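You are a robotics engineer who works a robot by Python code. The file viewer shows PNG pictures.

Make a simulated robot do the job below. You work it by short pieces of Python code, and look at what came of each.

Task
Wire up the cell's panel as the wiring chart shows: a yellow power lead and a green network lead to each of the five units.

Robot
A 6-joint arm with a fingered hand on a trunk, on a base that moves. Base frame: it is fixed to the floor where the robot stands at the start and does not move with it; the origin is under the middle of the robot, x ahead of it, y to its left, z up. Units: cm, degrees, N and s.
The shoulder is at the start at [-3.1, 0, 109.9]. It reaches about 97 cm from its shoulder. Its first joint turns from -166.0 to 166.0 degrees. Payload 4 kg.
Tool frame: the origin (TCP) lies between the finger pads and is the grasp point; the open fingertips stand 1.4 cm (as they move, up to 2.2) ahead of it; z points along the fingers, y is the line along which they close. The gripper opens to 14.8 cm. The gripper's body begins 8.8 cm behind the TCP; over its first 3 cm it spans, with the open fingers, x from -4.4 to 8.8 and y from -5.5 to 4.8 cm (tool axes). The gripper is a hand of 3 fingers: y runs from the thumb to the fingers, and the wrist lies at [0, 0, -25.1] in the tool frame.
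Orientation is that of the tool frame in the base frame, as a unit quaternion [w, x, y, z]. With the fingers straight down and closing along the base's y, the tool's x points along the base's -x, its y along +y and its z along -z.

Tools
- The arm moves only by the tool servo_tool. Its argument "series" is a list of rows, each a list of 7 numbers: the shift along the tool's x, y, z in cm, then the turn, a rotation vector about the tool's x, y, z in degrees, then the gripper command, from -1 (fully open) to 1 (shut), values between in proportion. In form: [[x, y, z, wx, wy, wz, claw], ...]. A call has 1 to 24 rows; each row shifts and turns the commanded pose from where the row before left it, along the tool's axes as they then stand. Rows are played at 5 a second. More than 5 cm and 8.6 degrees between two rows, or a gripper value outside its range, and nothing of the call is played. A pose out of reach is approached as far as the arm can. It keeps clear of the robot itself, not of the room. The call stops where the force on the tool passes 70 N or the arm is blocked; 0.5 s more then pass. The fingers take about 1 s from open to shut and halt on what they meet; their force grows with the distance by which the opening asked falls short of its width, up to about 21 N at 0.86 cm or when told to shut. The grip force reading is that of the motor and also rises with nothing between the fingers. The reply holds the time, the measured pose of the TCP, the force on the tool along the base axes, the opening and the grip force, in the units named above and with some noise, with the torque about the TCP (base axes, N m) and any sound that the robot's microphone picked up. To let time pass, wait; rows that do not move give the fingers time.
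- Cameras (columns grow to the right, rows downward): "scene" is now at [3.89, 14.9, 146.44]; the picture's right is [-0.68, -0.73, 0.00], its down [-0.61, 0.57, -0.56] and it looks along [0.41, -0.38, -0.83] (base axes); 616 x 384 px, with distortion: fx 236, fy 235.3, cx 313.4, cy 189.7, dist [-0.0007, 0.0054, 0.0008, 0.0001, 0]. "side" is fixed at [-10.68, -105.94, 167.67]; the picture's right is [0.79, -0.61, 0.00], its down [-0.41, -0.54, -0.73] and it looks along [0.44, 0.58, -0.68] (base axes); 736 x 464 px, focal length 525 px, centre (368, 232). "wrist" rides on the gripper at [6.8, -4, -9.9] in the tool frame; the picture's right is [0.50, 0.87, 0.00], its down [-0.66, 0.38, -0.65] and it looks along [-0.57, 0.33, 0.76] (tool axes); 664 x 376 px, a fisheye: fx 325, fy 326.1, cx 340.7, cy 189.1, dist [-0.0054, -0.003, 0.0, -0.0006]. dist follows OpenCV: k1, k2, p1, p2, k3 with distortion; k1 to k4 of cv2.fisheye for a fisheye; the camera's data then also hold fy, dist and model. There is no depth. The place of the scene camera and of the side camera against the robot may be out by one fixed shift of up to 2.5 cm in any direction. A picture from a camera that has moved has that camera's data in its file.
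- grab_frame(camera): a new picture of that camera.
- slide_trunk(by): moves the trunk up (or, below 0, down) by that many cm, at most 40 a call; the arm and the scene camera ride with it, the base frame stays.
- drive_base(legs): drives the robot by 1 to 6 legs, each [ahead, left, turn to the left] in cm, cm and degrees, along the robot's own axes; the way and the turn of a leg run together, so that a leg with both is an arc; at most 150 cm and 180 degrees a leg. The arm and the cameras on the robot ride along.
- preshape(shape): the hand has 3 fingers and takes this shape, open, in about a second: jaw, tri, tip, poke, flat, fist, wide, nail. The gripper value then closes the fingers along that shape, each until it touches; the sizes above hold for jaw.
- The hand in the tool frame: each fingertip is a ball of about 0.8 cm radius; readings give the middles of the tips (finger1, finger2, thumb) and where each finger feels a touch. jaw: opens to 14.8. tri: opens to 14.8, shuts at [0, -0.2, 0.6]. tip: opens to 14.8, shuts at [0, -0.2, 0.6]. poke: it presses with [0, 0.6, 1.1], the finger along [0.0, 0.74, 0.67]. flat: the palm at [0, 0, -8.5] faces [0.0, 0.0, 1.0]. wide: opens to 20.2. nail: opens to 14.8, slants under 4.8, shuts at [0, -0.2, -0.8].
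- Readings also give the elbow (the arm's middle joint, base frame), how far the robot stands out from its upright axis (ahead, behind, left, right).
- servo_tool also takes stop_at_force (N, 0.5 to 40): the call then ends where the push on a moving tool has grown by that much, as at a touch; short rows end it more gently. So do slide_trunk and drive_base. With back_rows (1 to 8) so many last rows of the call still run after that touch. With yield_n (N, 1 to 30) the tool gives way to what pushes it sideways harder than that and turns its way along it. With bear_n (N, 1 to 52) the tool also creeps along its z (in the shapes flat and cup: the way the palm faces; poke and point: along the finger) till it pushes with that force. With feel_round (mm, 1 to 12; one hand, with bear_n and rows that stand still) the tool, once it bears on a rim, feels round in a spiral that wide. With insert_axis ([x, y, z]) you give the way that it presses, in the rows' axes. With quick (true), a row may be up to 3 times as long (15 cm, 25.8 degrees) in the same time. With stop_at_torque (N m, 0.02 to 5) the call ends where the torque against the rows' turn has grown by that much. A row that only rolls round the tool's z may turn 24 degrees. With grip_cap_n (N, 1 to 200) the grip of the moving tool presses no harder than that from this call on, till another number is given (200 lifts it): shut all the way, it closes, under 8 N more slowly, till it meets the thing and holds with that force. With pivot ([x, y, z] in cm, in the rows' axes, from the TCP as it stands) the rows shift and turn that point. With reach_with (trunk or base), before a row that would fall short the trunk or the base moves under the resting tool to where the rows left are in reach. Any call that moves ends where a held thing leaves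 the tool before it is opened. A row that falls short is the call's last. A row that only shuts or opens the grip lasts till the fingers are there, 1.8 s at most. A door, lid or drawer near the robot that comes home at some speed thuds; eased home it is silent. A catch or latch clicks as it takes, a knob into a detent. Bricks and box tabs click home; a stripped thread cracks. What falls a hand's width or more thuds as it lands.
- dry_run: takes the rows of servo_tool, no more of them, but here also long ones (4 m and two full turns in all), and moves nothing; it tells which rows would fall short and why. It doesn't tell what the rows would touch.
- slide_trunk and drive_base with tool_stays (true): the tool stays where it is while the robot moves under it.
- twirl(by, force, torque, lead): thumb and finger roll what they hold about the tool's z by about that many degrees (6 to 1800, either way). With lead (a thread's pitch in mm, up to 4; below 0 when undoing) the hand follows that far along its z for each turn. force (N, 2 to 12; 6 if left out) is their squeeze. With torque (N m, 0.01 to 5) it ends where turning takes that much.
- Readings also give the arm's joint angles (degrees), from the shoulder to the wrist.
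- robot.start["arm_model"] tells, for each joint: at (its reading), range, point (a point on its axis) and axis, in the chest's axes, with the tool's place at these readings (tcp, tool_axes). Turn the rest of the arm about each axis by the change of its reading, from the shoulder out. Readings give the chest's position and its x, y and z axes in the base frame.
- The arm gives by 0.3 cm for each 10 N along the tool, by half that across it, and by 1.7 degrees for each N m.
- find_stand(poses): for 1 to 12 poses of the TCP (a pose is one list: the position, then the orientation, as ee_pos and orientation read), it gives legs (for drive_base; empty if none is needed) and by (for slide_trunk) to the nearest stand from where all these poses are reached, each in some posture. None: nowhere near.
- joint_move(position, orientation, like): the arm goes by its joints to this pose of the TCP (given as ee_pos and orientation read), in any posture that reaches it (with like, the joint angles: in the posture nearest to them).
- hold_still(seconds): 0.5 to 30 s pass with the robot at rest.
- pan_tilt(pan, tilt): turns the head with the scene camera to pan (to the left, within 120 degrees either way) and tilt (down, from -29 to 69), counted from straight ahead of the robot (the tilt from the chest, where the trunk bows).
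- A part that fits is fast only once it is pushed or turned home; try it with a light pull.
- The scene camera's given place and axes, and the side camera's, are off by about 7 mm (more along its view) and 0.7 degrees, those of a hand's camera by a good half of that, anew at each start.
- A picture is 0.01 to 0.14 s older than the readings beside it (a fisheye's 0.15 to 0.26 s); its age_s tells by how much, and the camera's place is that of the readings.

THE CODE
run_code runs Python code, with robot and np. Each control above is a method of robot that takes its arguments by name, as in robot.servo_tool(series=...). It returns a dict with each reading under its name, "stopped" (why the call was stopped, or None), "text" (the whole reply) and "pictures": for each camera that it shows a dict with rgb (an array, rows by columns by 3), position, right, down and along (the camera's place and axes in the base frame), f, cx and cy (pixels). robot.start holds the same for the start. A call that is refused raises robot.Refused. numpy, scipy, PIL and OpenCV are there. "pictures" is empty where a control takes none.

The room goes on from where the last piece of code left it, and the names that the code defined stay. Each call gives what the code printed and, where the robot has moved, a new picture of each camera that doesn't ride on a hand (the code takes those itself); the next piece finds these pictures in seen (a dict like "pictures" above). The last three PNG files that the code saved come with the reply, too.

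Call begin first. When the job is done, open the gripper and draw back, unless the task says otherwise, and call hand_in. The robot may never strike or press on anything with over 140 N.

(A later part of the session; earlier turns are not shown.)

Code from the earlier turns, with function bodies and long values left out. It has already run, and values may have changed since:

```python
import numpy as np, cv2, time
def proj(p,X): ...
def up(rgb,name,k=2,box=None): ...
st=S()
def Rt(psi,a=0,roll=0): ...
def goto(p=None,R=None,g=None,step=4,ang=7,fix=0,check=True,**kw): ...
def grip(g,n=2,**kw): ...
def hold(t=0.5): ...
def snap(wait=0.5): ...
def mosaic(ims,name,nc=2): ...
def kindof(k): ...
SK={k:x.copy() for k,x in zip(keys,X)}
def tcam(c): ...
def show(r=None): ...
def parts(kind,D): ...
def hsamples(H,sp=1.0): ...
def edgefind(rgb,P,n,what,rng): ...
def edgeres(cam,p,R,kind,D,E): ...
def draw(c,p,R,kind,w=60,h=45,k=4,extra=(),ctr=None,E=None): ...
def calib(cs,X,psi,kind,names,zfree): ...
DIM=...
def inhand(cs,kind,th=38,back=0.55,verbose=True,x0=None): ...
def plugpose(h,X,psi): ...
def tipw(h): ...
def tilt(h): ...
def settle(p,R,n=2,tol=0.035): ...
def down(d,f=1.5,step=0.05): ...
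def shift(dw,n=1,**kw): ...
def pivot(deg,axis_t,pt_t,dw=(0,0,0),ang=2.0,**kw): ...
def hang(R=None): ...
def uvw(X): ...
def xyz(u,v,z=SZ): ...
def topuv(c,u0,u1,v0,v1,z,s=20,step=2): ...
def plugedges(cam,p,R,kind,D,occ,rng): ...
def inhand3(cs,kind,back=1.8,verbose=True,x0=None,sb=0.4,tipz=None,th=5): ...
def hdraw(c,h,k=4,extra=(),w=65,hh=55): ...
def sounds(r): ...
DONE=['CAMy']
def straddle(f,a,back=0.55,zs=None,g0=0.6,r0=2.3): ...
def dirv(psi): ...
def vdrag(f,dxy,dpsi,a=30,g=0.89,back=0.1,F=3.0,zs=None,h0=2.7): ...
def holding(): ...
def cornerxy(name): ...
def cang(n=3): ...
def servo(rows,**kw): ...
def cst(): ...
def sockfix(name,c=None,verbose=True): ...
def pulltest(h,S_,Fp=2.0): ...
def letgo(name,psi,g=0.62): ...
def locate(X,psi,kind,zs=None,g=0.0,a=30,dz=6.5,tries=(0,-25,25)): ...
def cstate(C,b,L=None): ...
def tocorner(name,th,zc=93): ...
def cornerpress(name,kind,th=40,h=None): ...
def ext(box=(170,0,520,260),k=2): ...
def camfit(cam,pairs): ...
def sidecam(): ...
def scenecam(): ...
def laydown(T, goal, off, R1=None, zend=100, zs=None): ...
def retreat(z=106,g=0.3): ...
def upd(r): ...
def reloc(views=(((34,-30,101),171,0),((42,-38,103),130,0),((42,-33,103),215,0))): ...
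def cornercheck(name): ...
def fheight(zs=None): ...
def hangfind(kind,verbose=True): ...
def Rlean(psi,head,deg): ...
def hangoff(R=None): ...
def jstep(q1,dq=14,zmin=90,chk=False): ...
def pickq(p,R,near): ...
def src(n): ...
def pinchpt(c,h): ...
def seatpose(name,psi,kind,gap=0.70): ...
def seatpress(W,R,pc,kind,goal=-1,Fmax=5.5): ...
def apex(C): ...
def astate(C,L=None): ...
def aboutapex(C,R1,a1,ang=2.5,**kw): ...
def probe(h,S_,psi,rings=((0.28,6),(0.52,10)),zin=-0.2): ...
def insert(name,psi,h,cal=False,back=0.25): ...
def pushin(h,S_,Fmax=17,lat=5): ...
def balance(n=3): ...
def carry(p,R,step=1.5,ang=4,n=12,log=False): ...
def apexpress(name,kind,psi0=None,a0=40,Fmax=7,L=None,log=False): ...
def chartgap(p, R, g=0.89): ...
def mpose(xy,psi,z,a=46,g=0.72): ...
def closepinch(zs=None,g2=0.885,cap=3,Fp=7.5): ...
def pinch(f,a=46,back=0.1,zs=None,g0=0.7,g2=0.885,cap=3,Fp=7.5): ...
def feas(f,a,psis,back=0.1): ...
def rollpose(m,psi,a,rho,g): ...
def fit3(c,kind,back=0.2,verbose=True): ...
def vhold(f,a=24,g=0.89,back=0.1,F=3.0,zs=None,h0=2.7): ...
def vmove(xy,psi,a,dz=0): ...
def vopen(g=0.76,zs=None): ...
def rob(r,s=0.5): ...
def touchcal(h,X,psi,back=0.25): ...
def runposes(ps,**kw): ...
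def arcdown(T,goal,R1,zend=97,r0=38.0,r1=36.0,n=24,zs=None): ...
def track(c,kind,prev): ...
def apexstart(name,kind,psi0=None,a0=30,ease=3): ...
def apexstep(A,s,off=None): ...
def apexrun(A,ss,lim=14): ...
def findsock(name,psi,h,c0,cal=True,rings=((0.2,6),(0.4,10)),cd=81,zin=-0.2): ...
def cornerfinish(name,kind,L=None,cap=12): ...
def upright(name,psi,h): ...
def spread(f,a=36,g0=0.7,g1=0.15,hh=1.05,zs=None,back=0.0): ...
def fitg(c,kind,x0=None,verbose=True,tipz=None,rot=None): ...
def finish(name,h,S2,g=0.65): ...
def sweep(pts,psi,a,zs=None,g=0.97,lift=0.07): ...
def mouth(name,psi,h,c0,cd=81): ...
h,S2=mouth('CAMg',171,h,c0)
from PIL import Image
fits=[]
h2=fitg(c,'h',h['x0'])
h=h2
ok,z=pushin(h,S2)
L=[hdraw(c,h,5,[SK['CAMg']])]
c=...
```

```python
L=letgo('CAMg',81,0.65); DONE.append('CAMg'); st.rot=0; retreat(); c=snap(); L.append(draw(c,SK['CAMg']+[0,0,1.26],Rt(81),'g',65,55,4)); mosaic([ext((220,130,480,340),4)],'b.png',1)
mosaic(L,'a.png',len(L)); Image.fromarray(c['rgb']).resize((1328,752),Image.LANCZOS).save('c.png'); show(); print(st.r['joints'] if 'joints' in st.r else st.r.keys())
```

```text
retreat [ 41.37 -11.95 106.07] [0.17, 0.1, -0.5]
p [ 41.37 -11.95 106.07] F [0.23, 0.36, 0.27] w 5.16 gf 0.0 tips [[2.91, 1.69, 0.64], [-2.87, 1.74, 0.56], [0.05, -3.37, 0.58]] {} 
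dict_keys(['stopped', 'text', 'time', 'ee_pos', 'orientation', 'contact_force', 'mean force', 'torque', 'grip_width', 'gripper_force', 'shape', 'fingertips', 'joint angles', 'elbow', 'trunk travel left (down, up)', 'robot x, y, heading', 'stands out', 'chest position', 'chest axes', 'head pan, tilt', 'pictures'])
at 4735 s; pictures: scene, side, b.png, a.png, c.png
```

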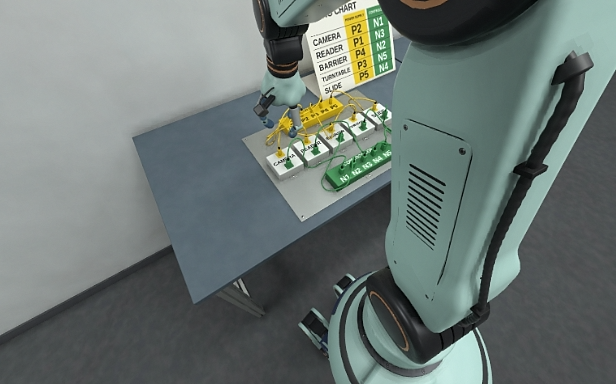

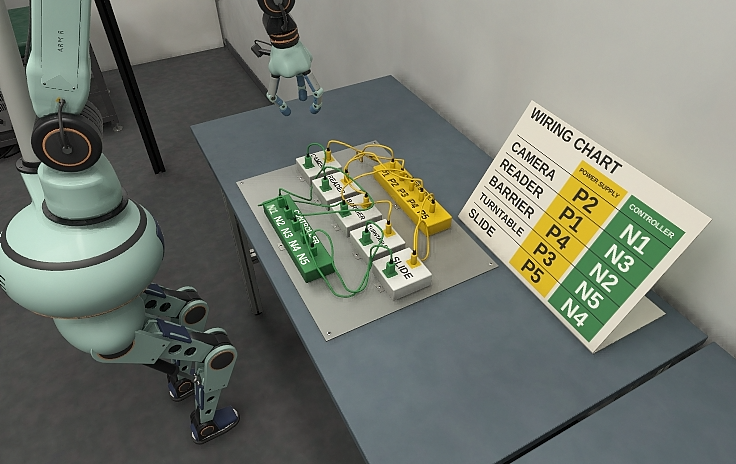

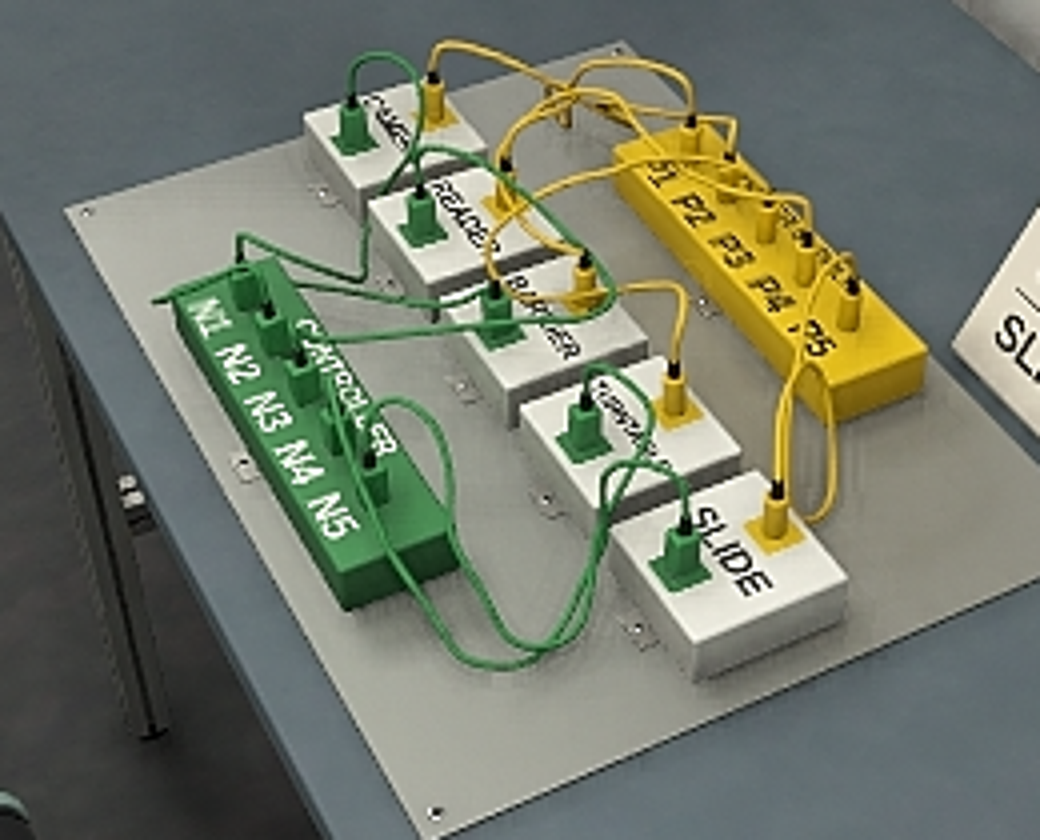

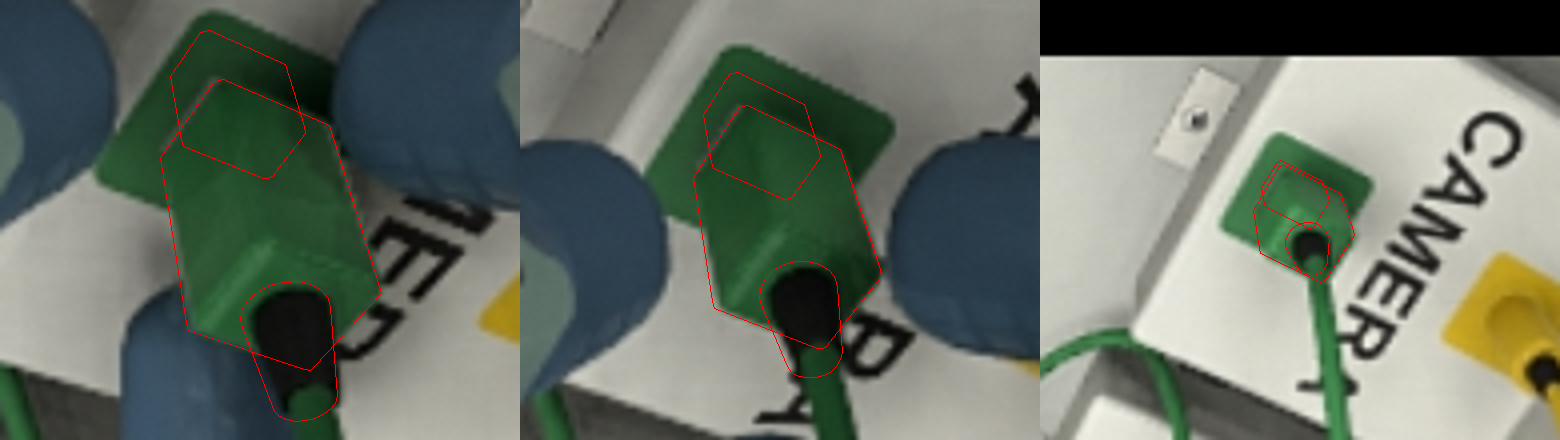

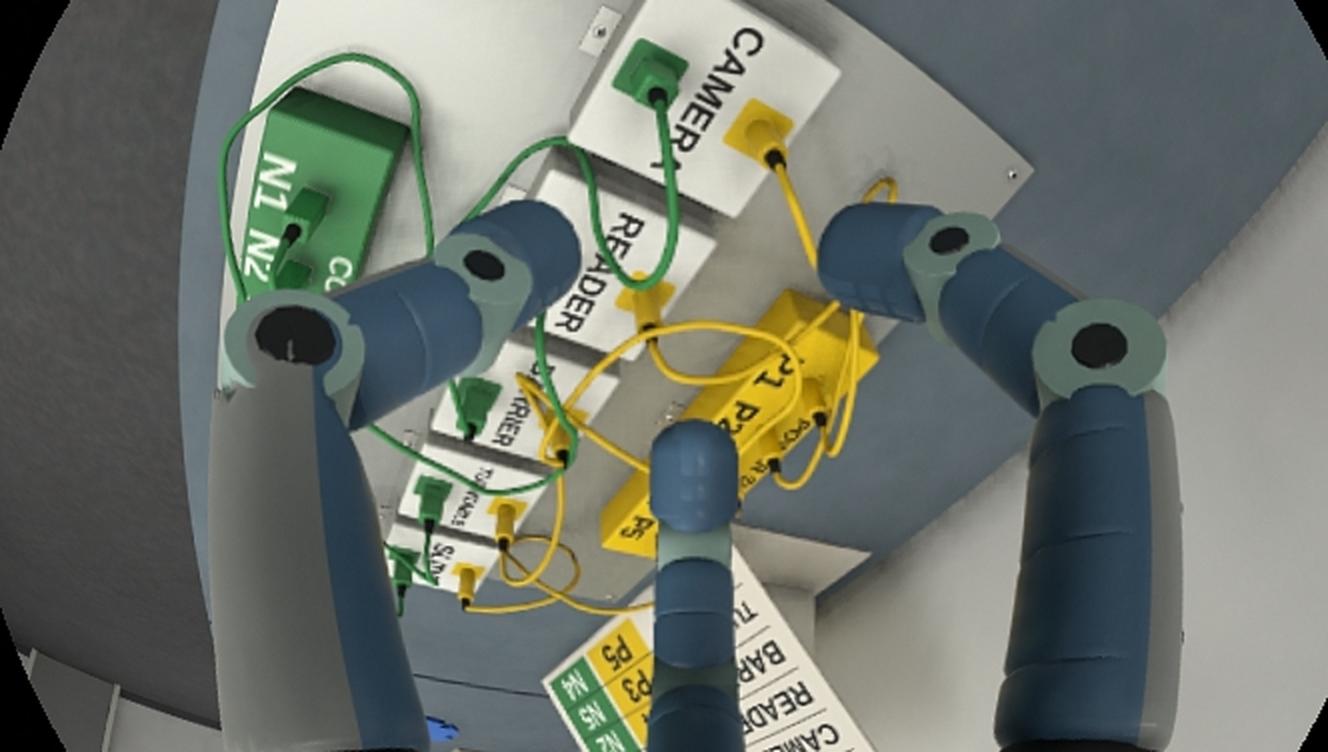

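```python
grip(-1,5,grip_cap_n=200)
SV=[]
for P in [(43,-14,106),(41,-24,106),(39,-34,106),(37,-43,106)]:
    try:
        goto(P,Rt(171,0),step=2,stop_at_force=4); SV.append(snap()); print(st.p,st.q.round())
    except Exception as e: print(P,e)
mosaic([Image.fromarray(c['rgb']).resize((996,564),Image.LANCZOS) for c in SV],'a.png',2)
```

```text
[ 42.94 -14.01 105.82] [ 18.  12.   0.  97.   3.  62. -10.]
[ 40.91 -23.91 106.1 ] [ 30.  16.   0.  92.   5.  65. -23.]
[ 39.08 -34.01 105.95] [ 41.  23.   0.  83.   6.  68. -34.]
[ 36.99 -43.09 106.05] [ 49.  31.   0.  71.   7.  73. -42.]
at 4754 s; pictures: scene, side, a.png
```

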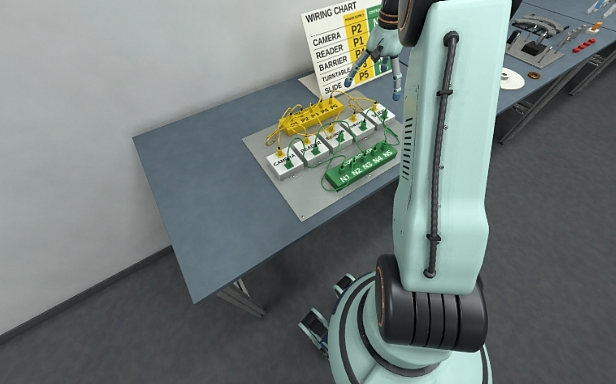

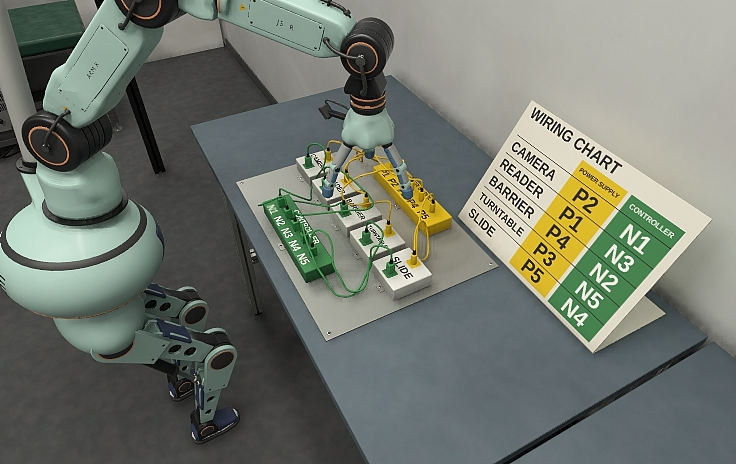

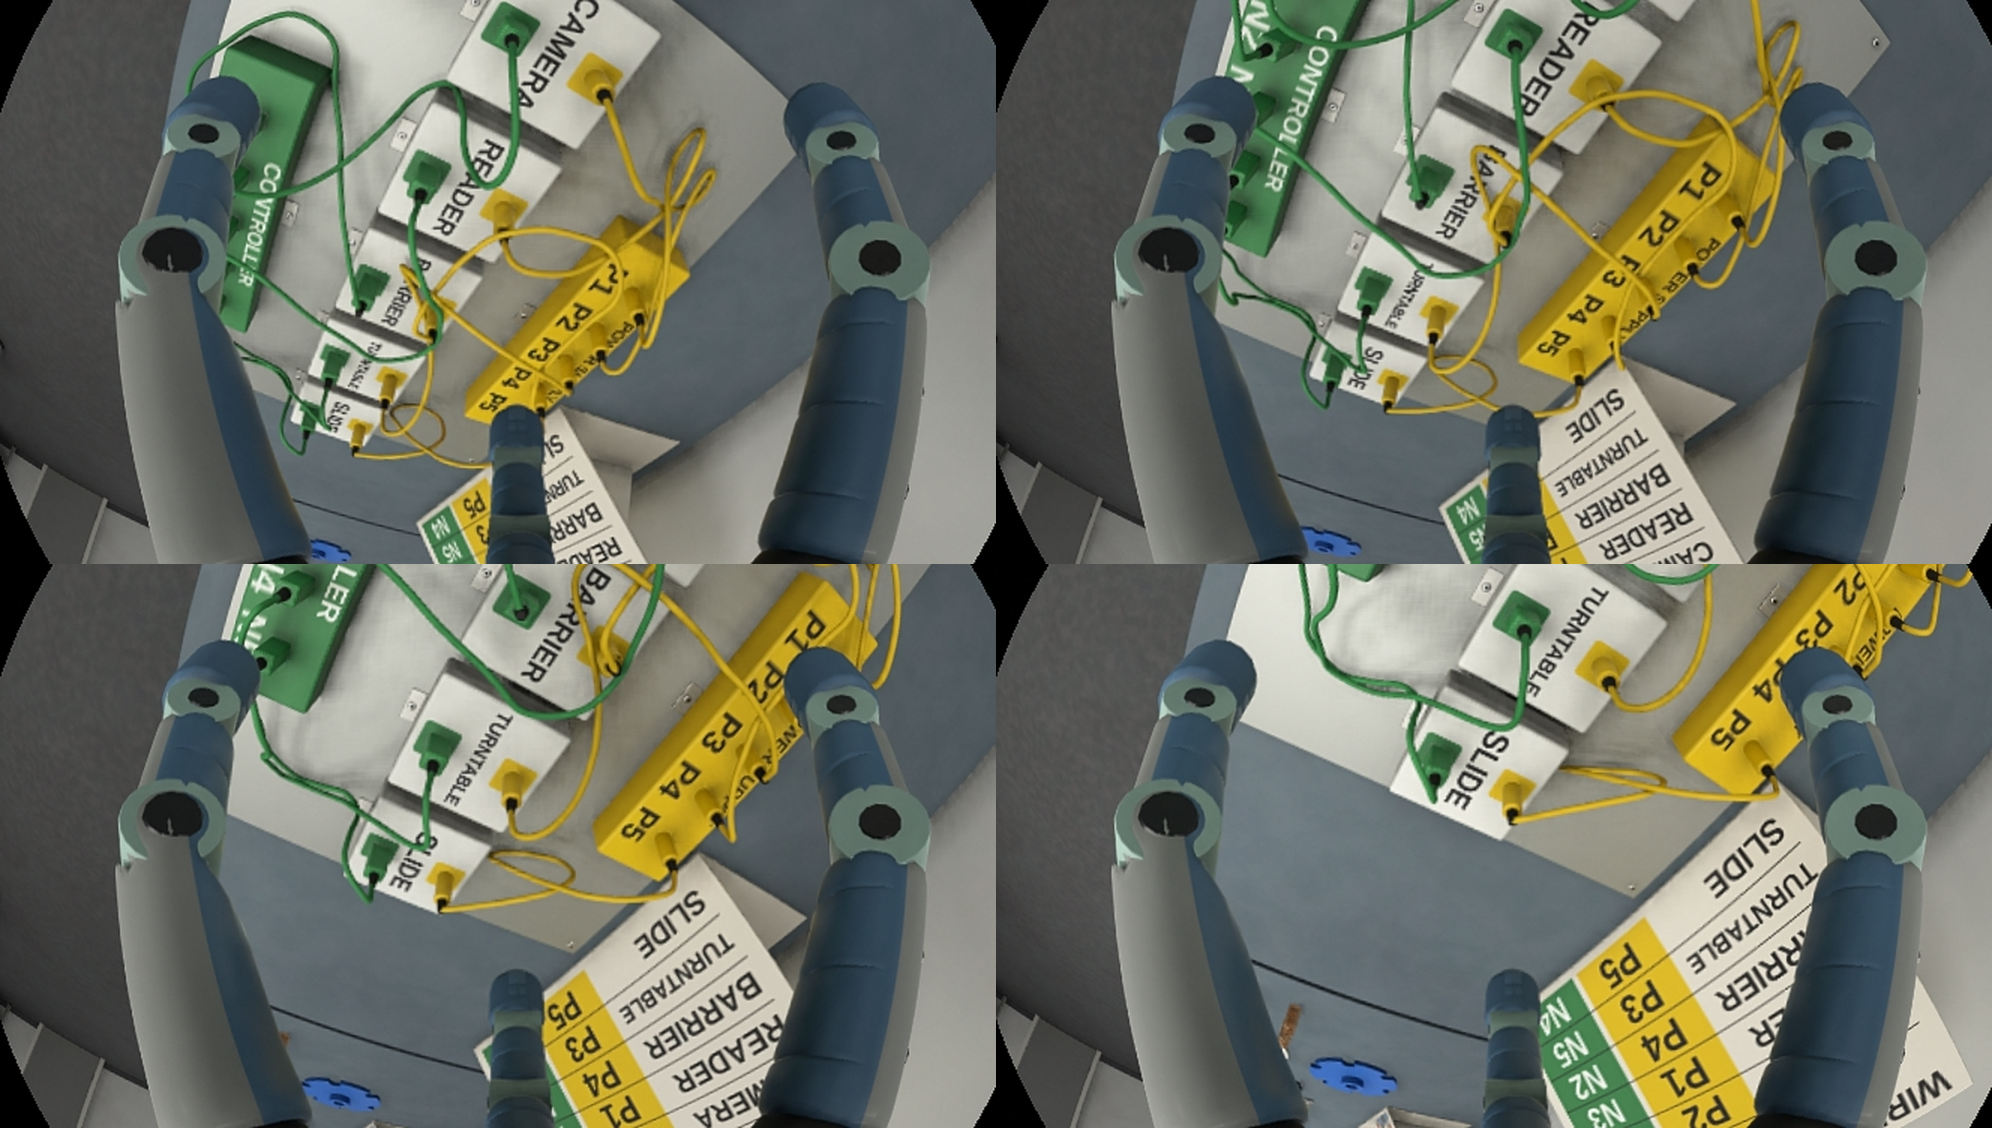

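```python
for P in [(31,-32,106),(31,-25,106),(32,-18,106),(48,-12,107),(50,-20,107),(48,-28,107)]:
    try:
        goto(P,Rt(171,0),step=2,stop_at_force=4); SV.append(snap()); print(st.p,st.q.round())
    except Exception as e: print(P,e)
mosaic([Image.fromarray(c['rgb']).resize((996,564),Image.LANCZOS) for c in SV[4:]],'a.png',2)
print({k:np.round(v,1) for k,v in SK.items()})
```

```text
[ 31.12 -31.92 106.05] [ 45.  12.   0. 100.   7.  62. -40.]
[ 30.98 -25.03 106.01] [ 38.   5.   0. 109.   7.  60. -33.]
[ 31.93 -18.15 106.  ] [ 29.   1.   0. 114.   5.  58. -22.]
[ 48.08 -11.98 107.1 ] [14. 18.  0. 86.  2. 68. -6.]
[ 50.01 -19.88 106.83] [ 22.  25.   0.  75.   4.  72. -14.]
[ 48.02 -28.05 107.05] [ 30.  28.   0.  70.   4.  74. -22.]
{'N1': array([ 28.6, -21.6,  88.8]), 'N2': array([ 27.9, -25.9,  88.8]), 'N3': array([ 27.2, -30.3,  88.8]), 'N4': array([ 26.5, -34.6,  88.8]), 'N5': array([ 25.8, -39. ,  88.8]), 'P1': array([ 57.3, -26.1,  88.8]), 'P2': array([ 56.6, -30.5,  88.8]), 'P3': array([ 55.9, -34.8,  88.8]), 'P4': array([ 55.2, -39.2,  88.8]), 'P5': array([ 54.5, -43.6,  88.8]), 'CAMy': array([ 47.3, -12.8,  88.8]), 'REAy': array([ 45.7, -22.9,  88.8]), 'BARy': array([ 44.1, -33. ,  88.8]), 'TURy': array([ 42.5, -43.1,  88.8]), 'SLIy': array([ 40.9, -53.2,  88.7]), 'CAMg': array([ 41.9, -11.9,  88.8]), 'REAg': array([ 40.2, -22. ,  88.8]), 'BARg': array([ 38.6, -32.1,  88.8]), 'TURg': array([ 37. , -42.2,  88.8]), 'SLIg': array([ 35.4, -52.3,  88.8])}
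at 4784 s; pictures: scene, side, a.png
```

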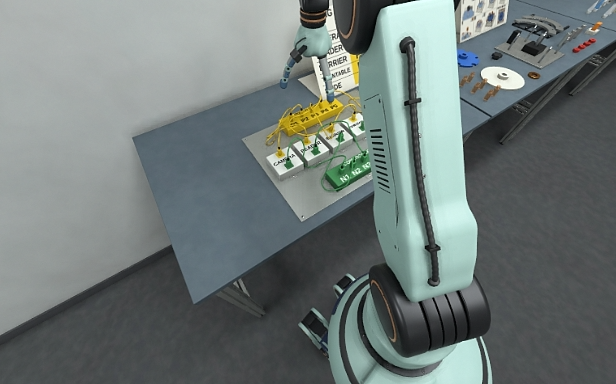

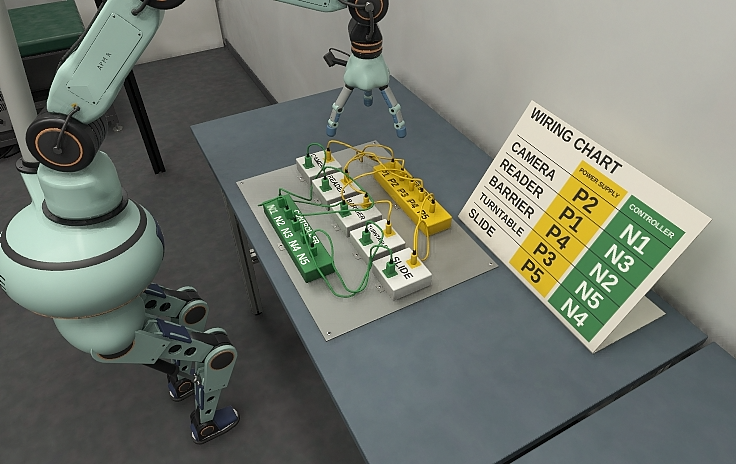

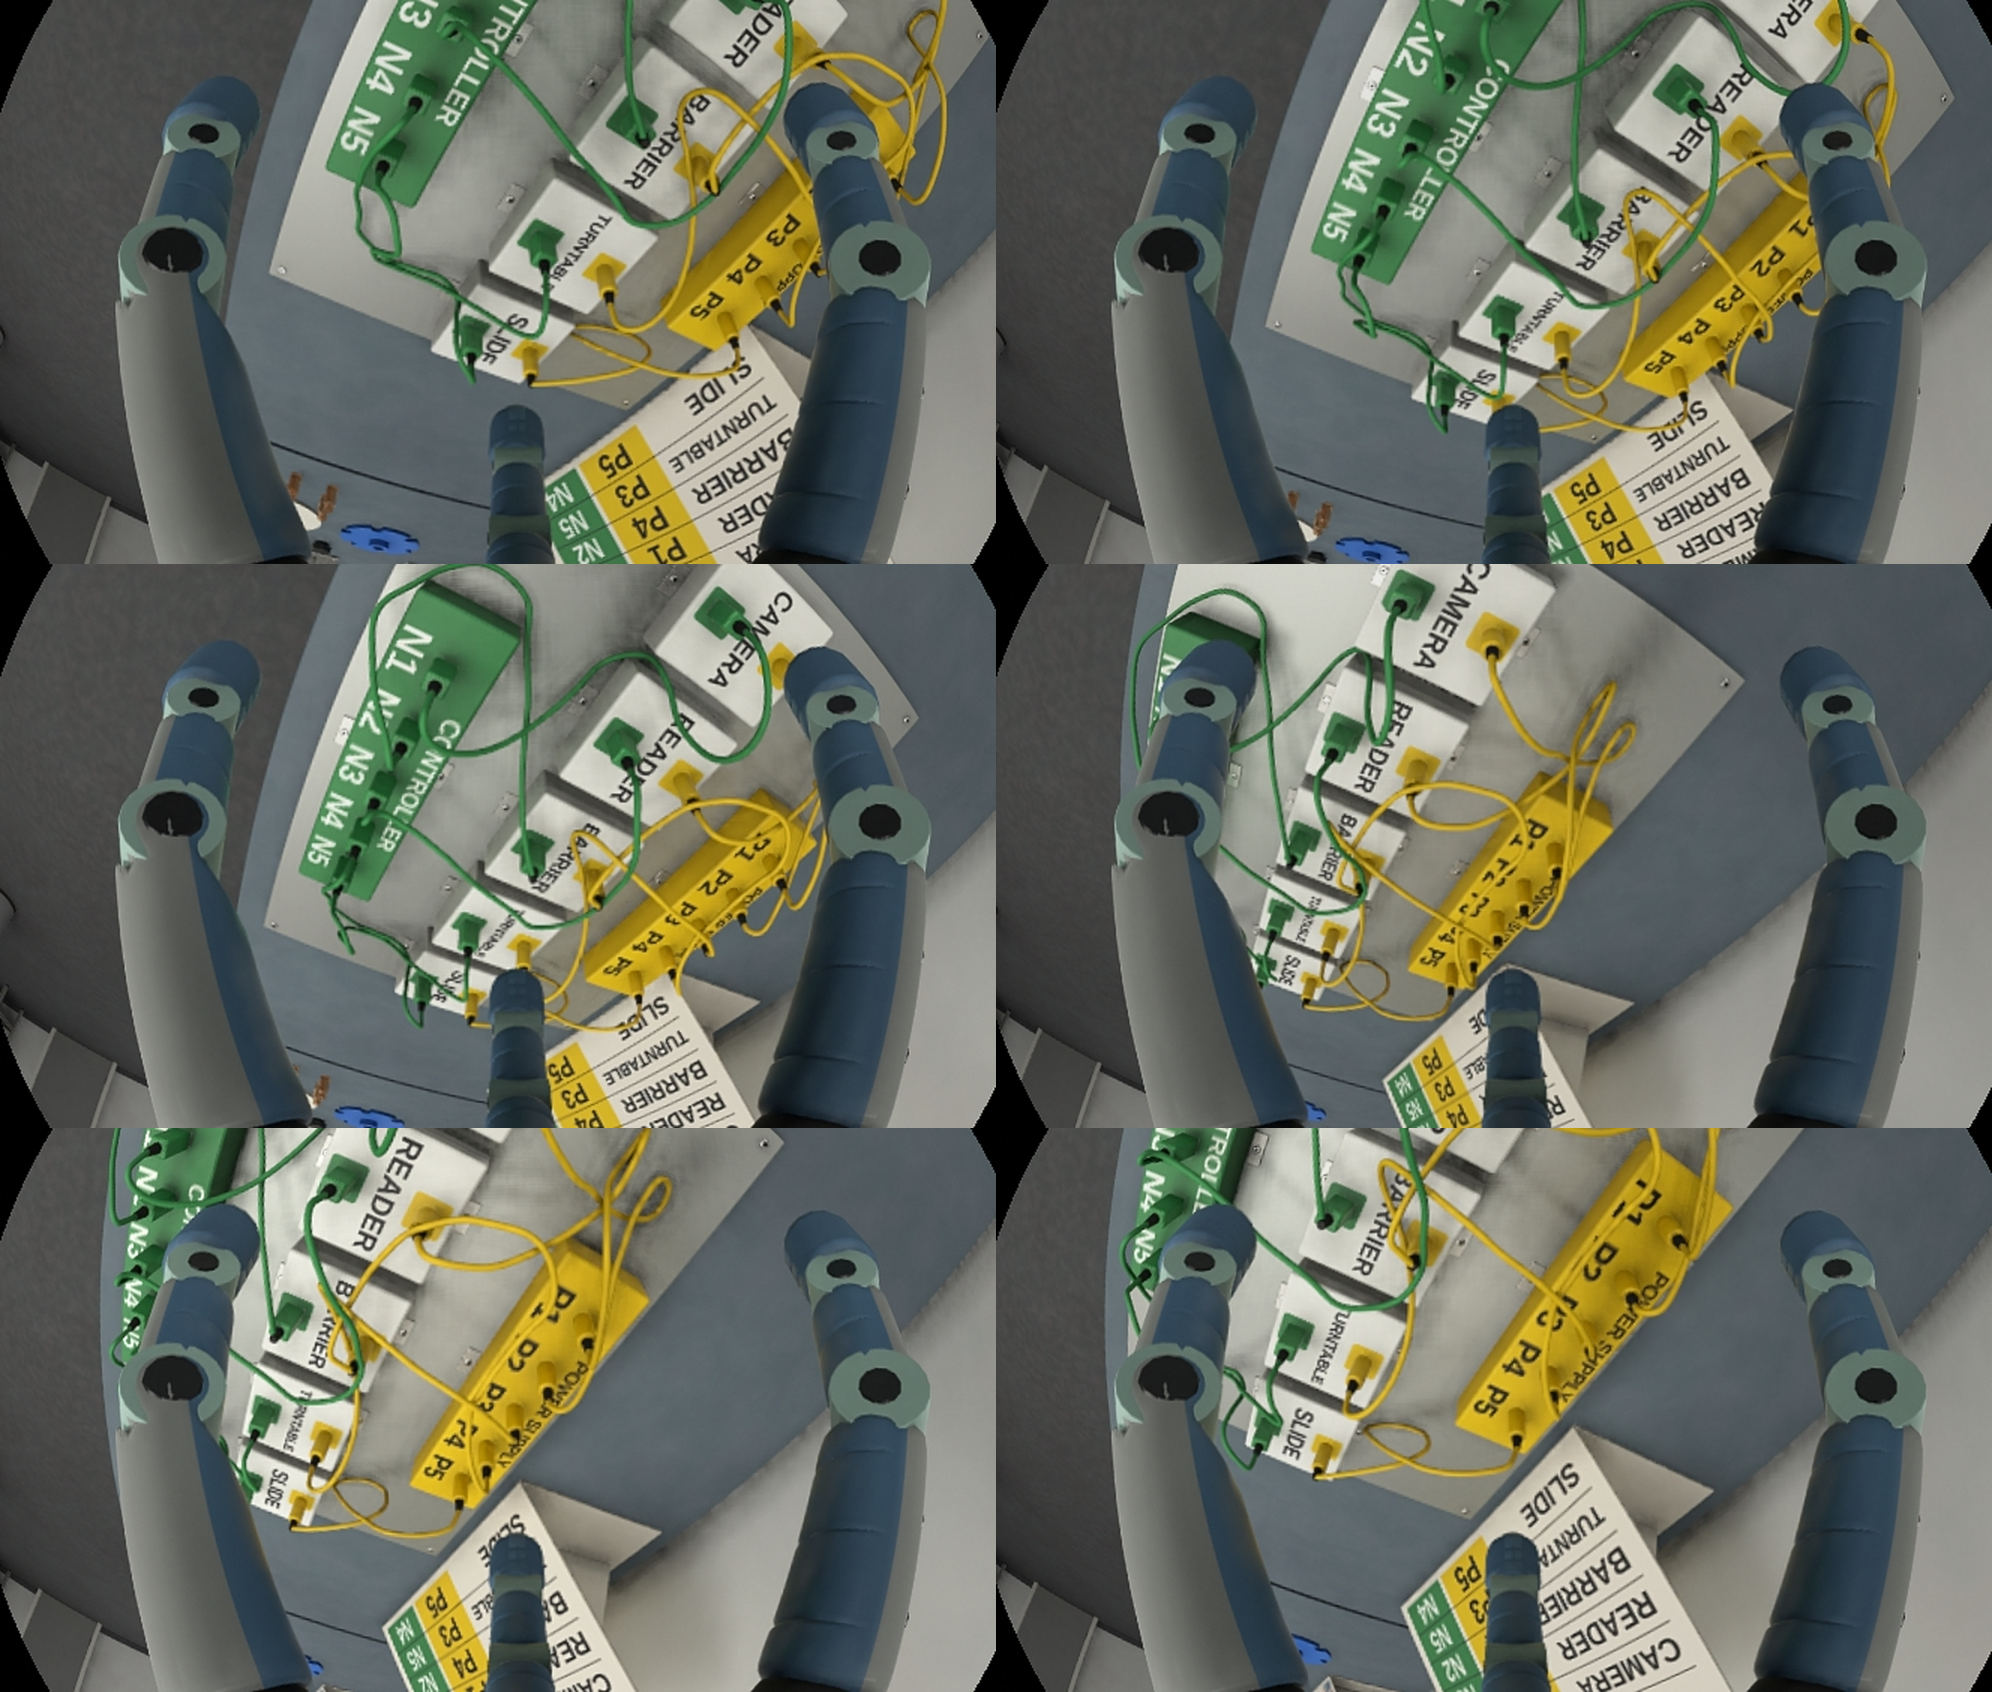

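```python
from PIL import ImageDraw
def best(name,n=2):
    X=SK[name]+[0,0,1.6]; out=[]
    for i,c in enumerate(SV):
        u,v=proj(c,X)[0]; d=X-np.array(c['position']); r=np.linalg.norm(d); s=np.hypot(d[0],d[1])/r
        if not(190<u<520 and 25<v<255): continue
        out.append((s/r,i))
    return [i for _,i in sorted(out)[::-1][:n]]
def tile(name,i):
    k=kindof(name); im=draw(SV[i],SK[name]+[0,0,DIM[k]['L']/2],Rt(81),k,24,24,8,ctr=SK[name]+[0,0,1.5]); ImageDraw.Draw(im).text((4,4),'%s v%d'%(name,i),fill=(255,0,255)); return im
G=['N1','N2','N3','N4','N5','CAMg','REAg','BARg','TURg','SLIg']; Y=['P1','P2','P3','P4','P5','CAMy','REAy','BARy','TURy','SLIy']
for names,fn in((G,'a.png'),(Y,'b.png')):
    L=[]
    for half in (names[:5],names[5:]):
        for j in (0,1):
            for n in half:
                b=best(n); L.append(tile(n,b[min(j,len(b)-1)]))
    mosaic(L,fn,5)
```

```text
at 4784 s; pictures: a.png, b.png
```

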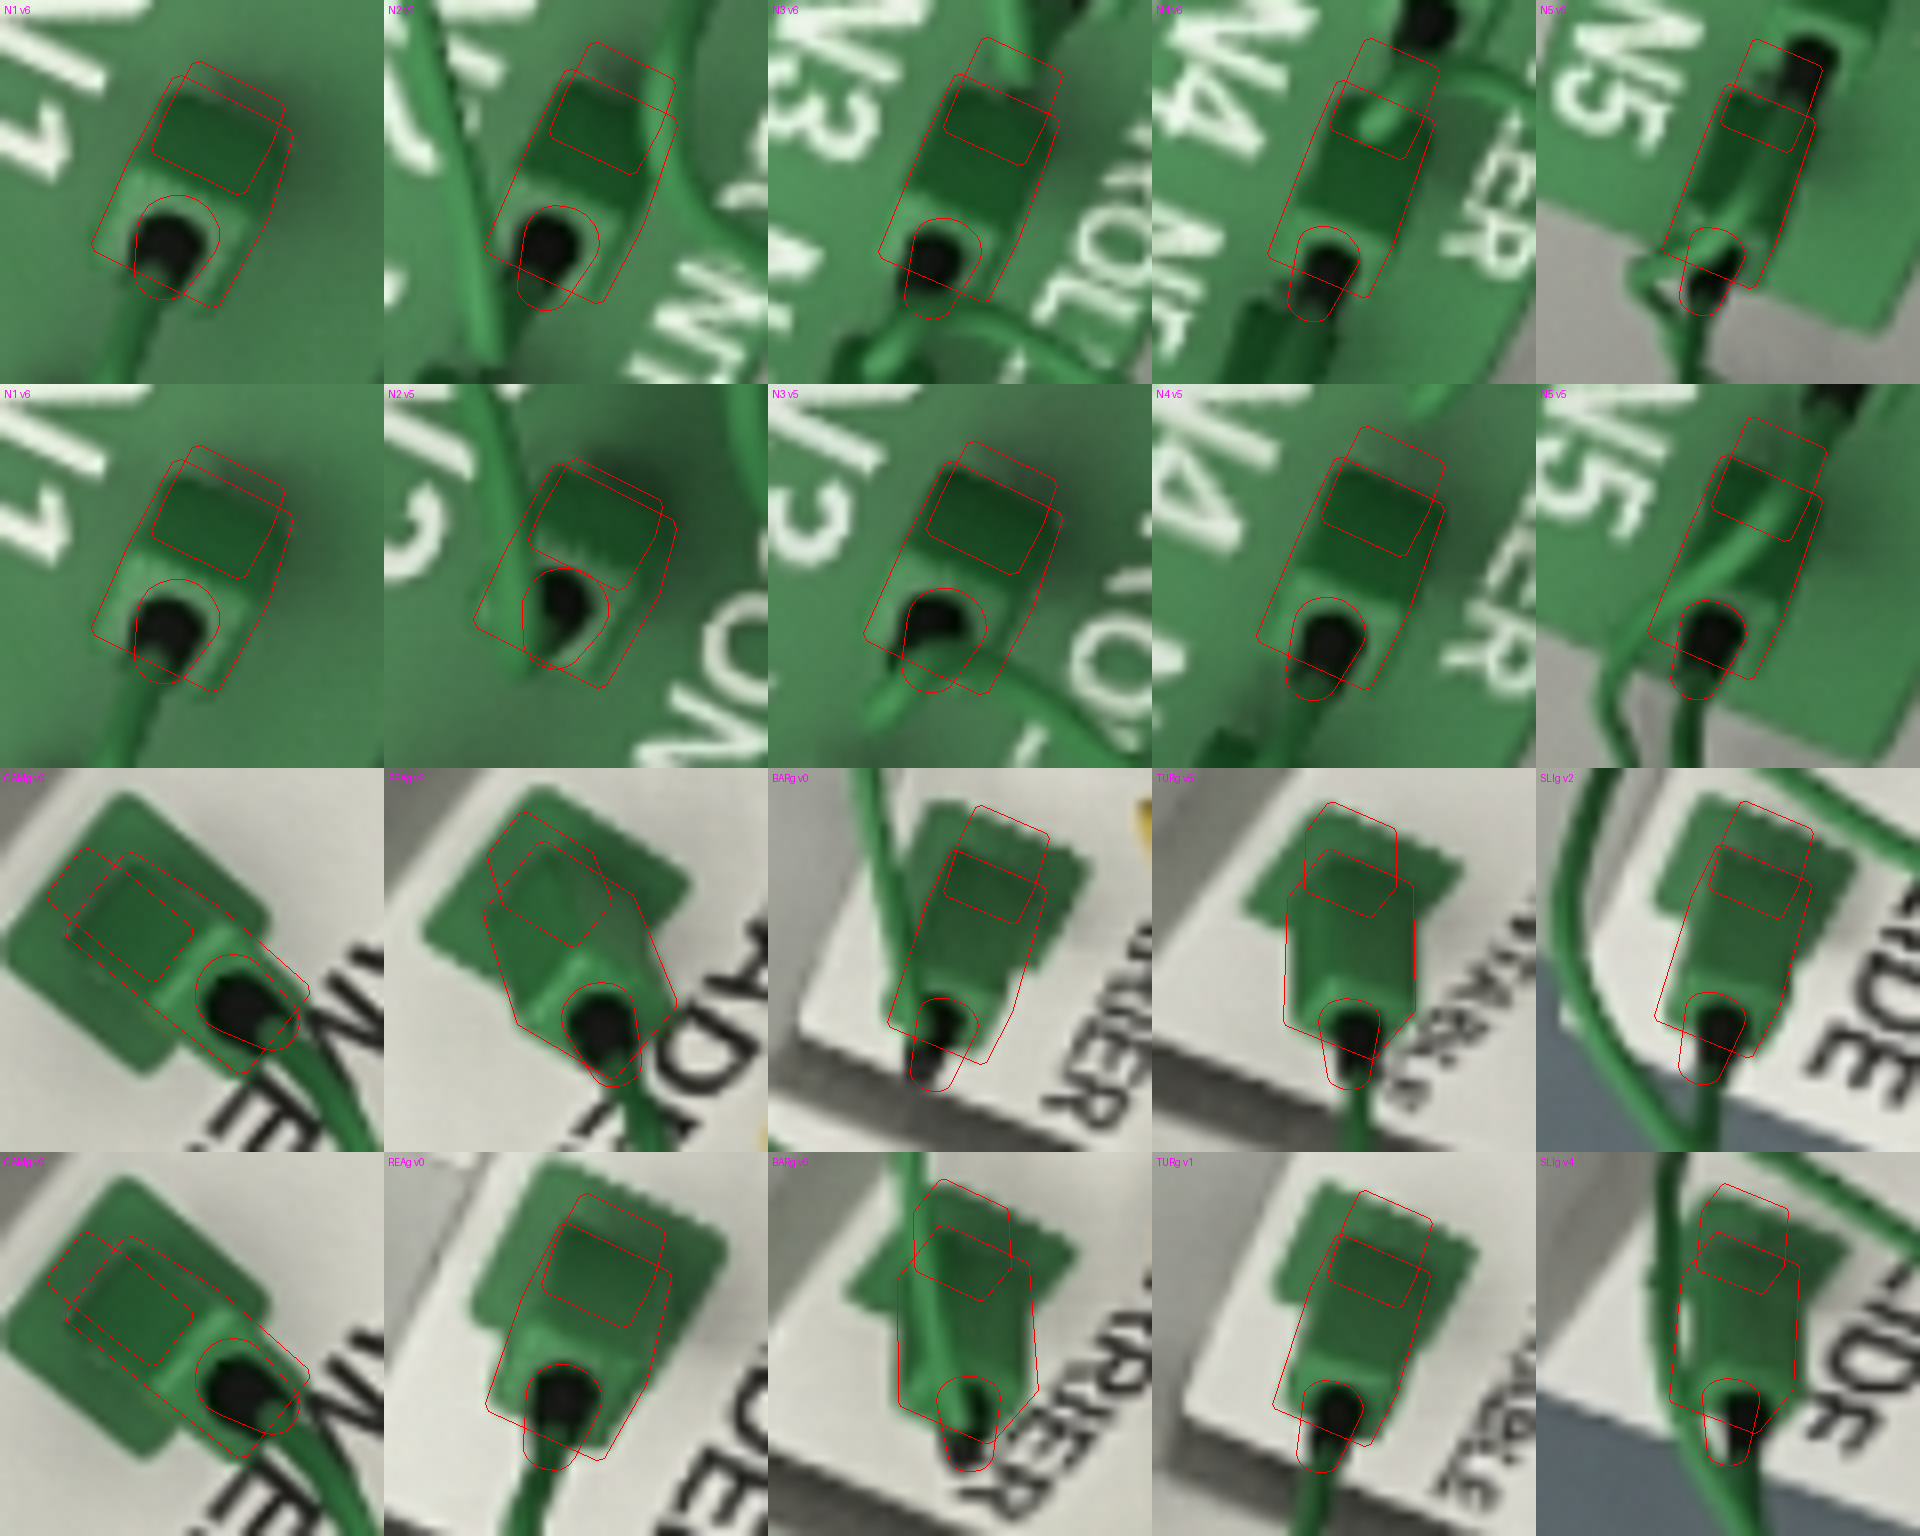

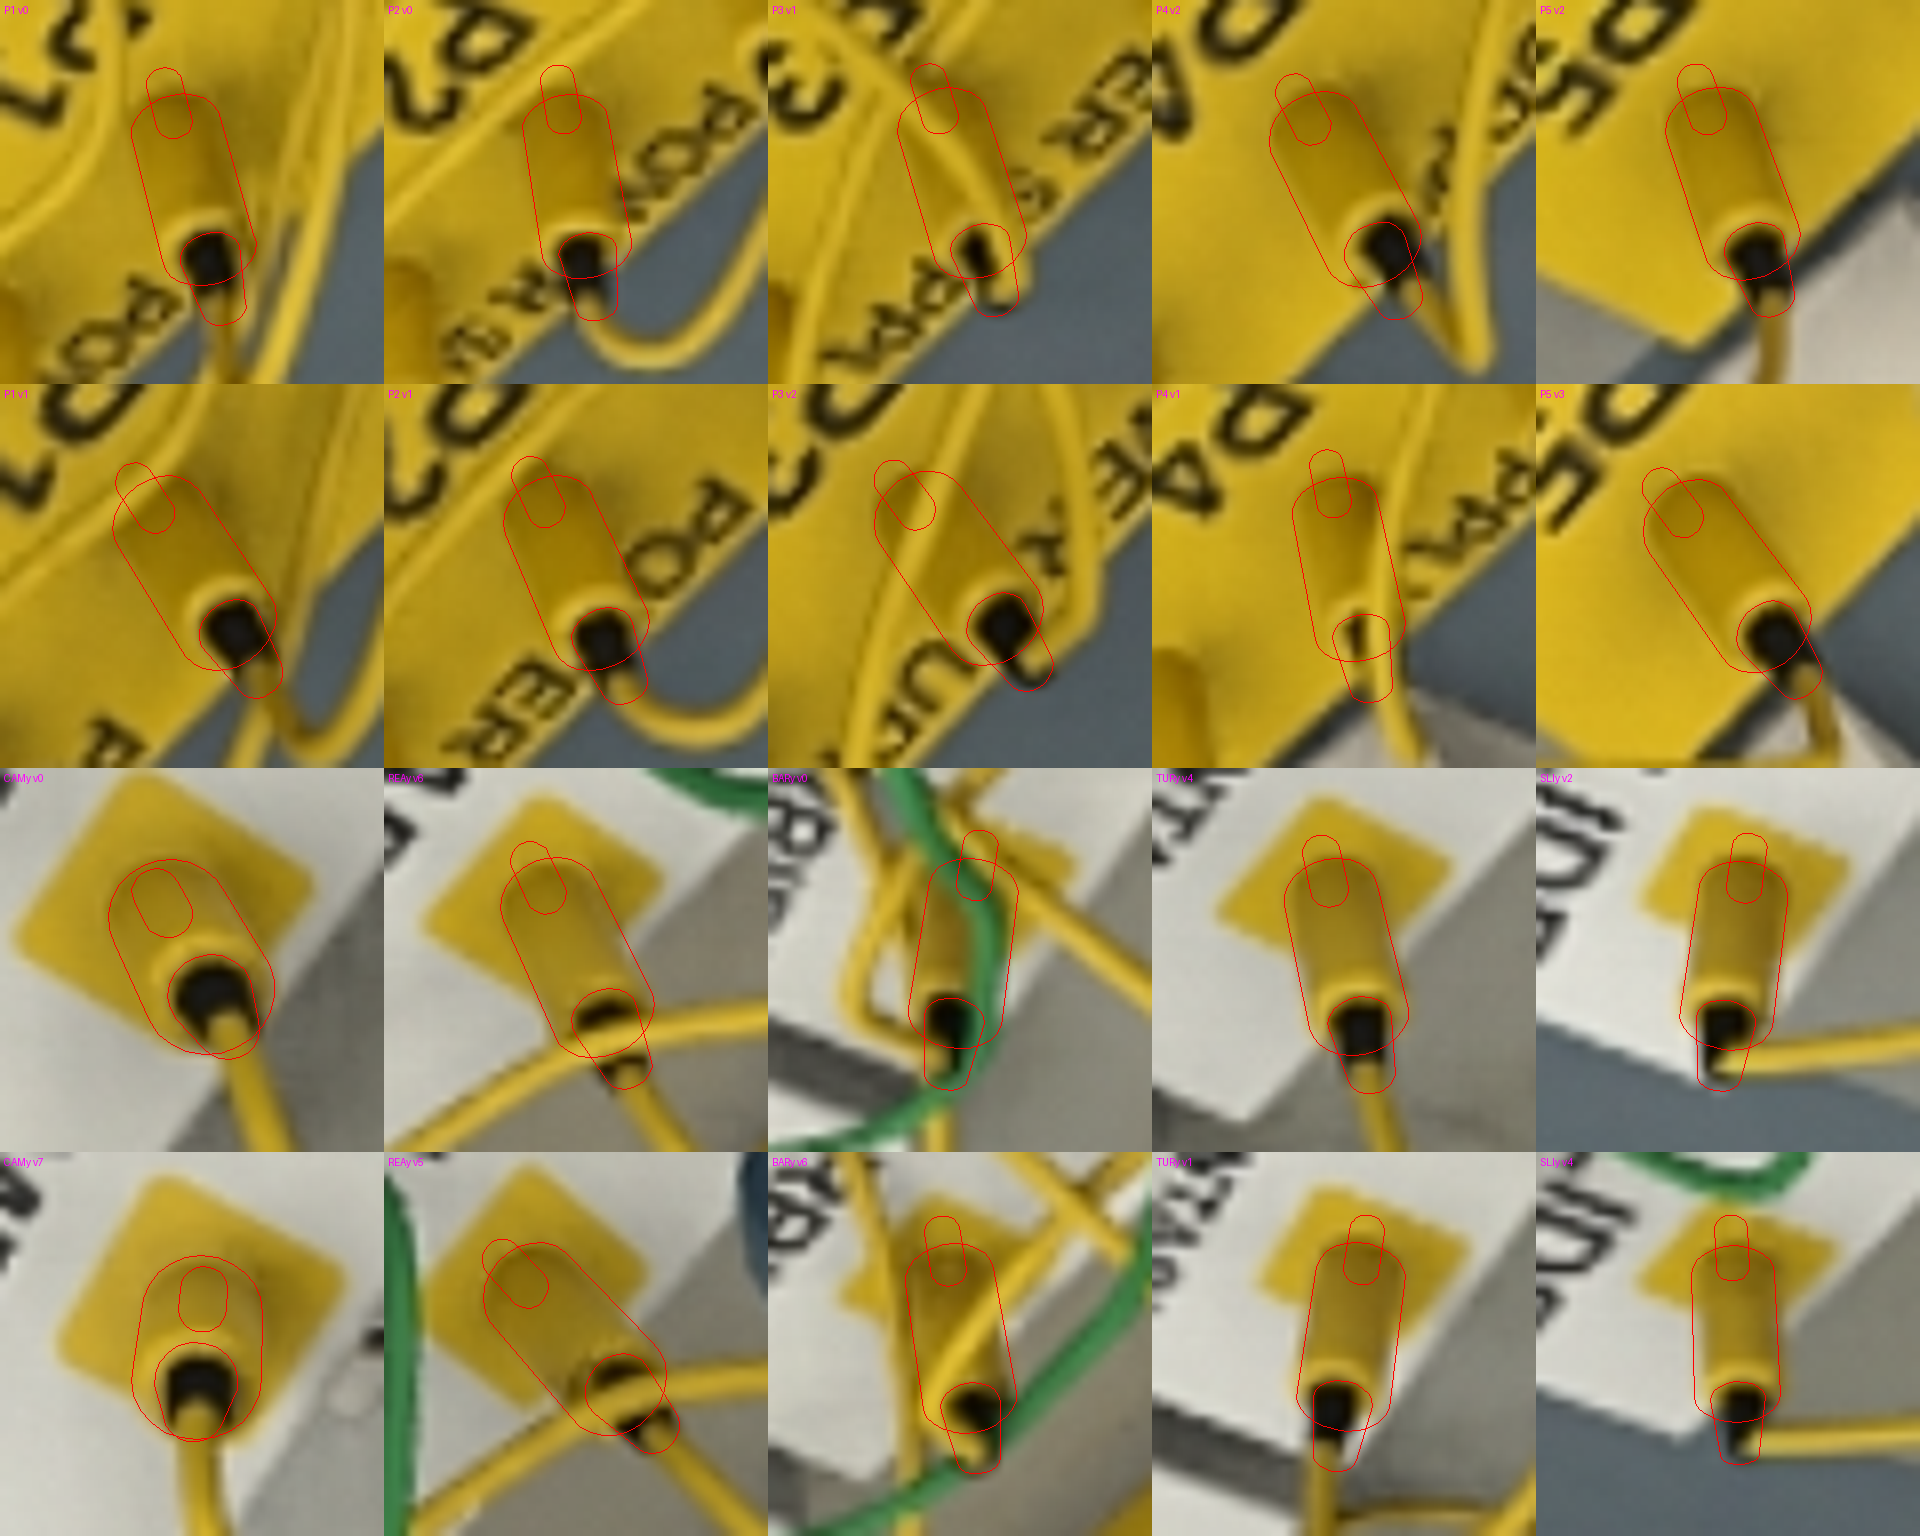

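```python
mosaic([up(SV[0]['rgb'],None,4.5,(300,30,520,280)),up(SV[7]['rgb'],None,4.5,(230,30,450,280))],'a.png',2)
mosaic([up(SV[4]['rgb'],None,5,(210,50,400,270)),up(SV[2]['rgb'],None,5,(140,10,330,230))],'b.png',2)
```

```text
at 4784 s; pictures: a.png, b.png
```

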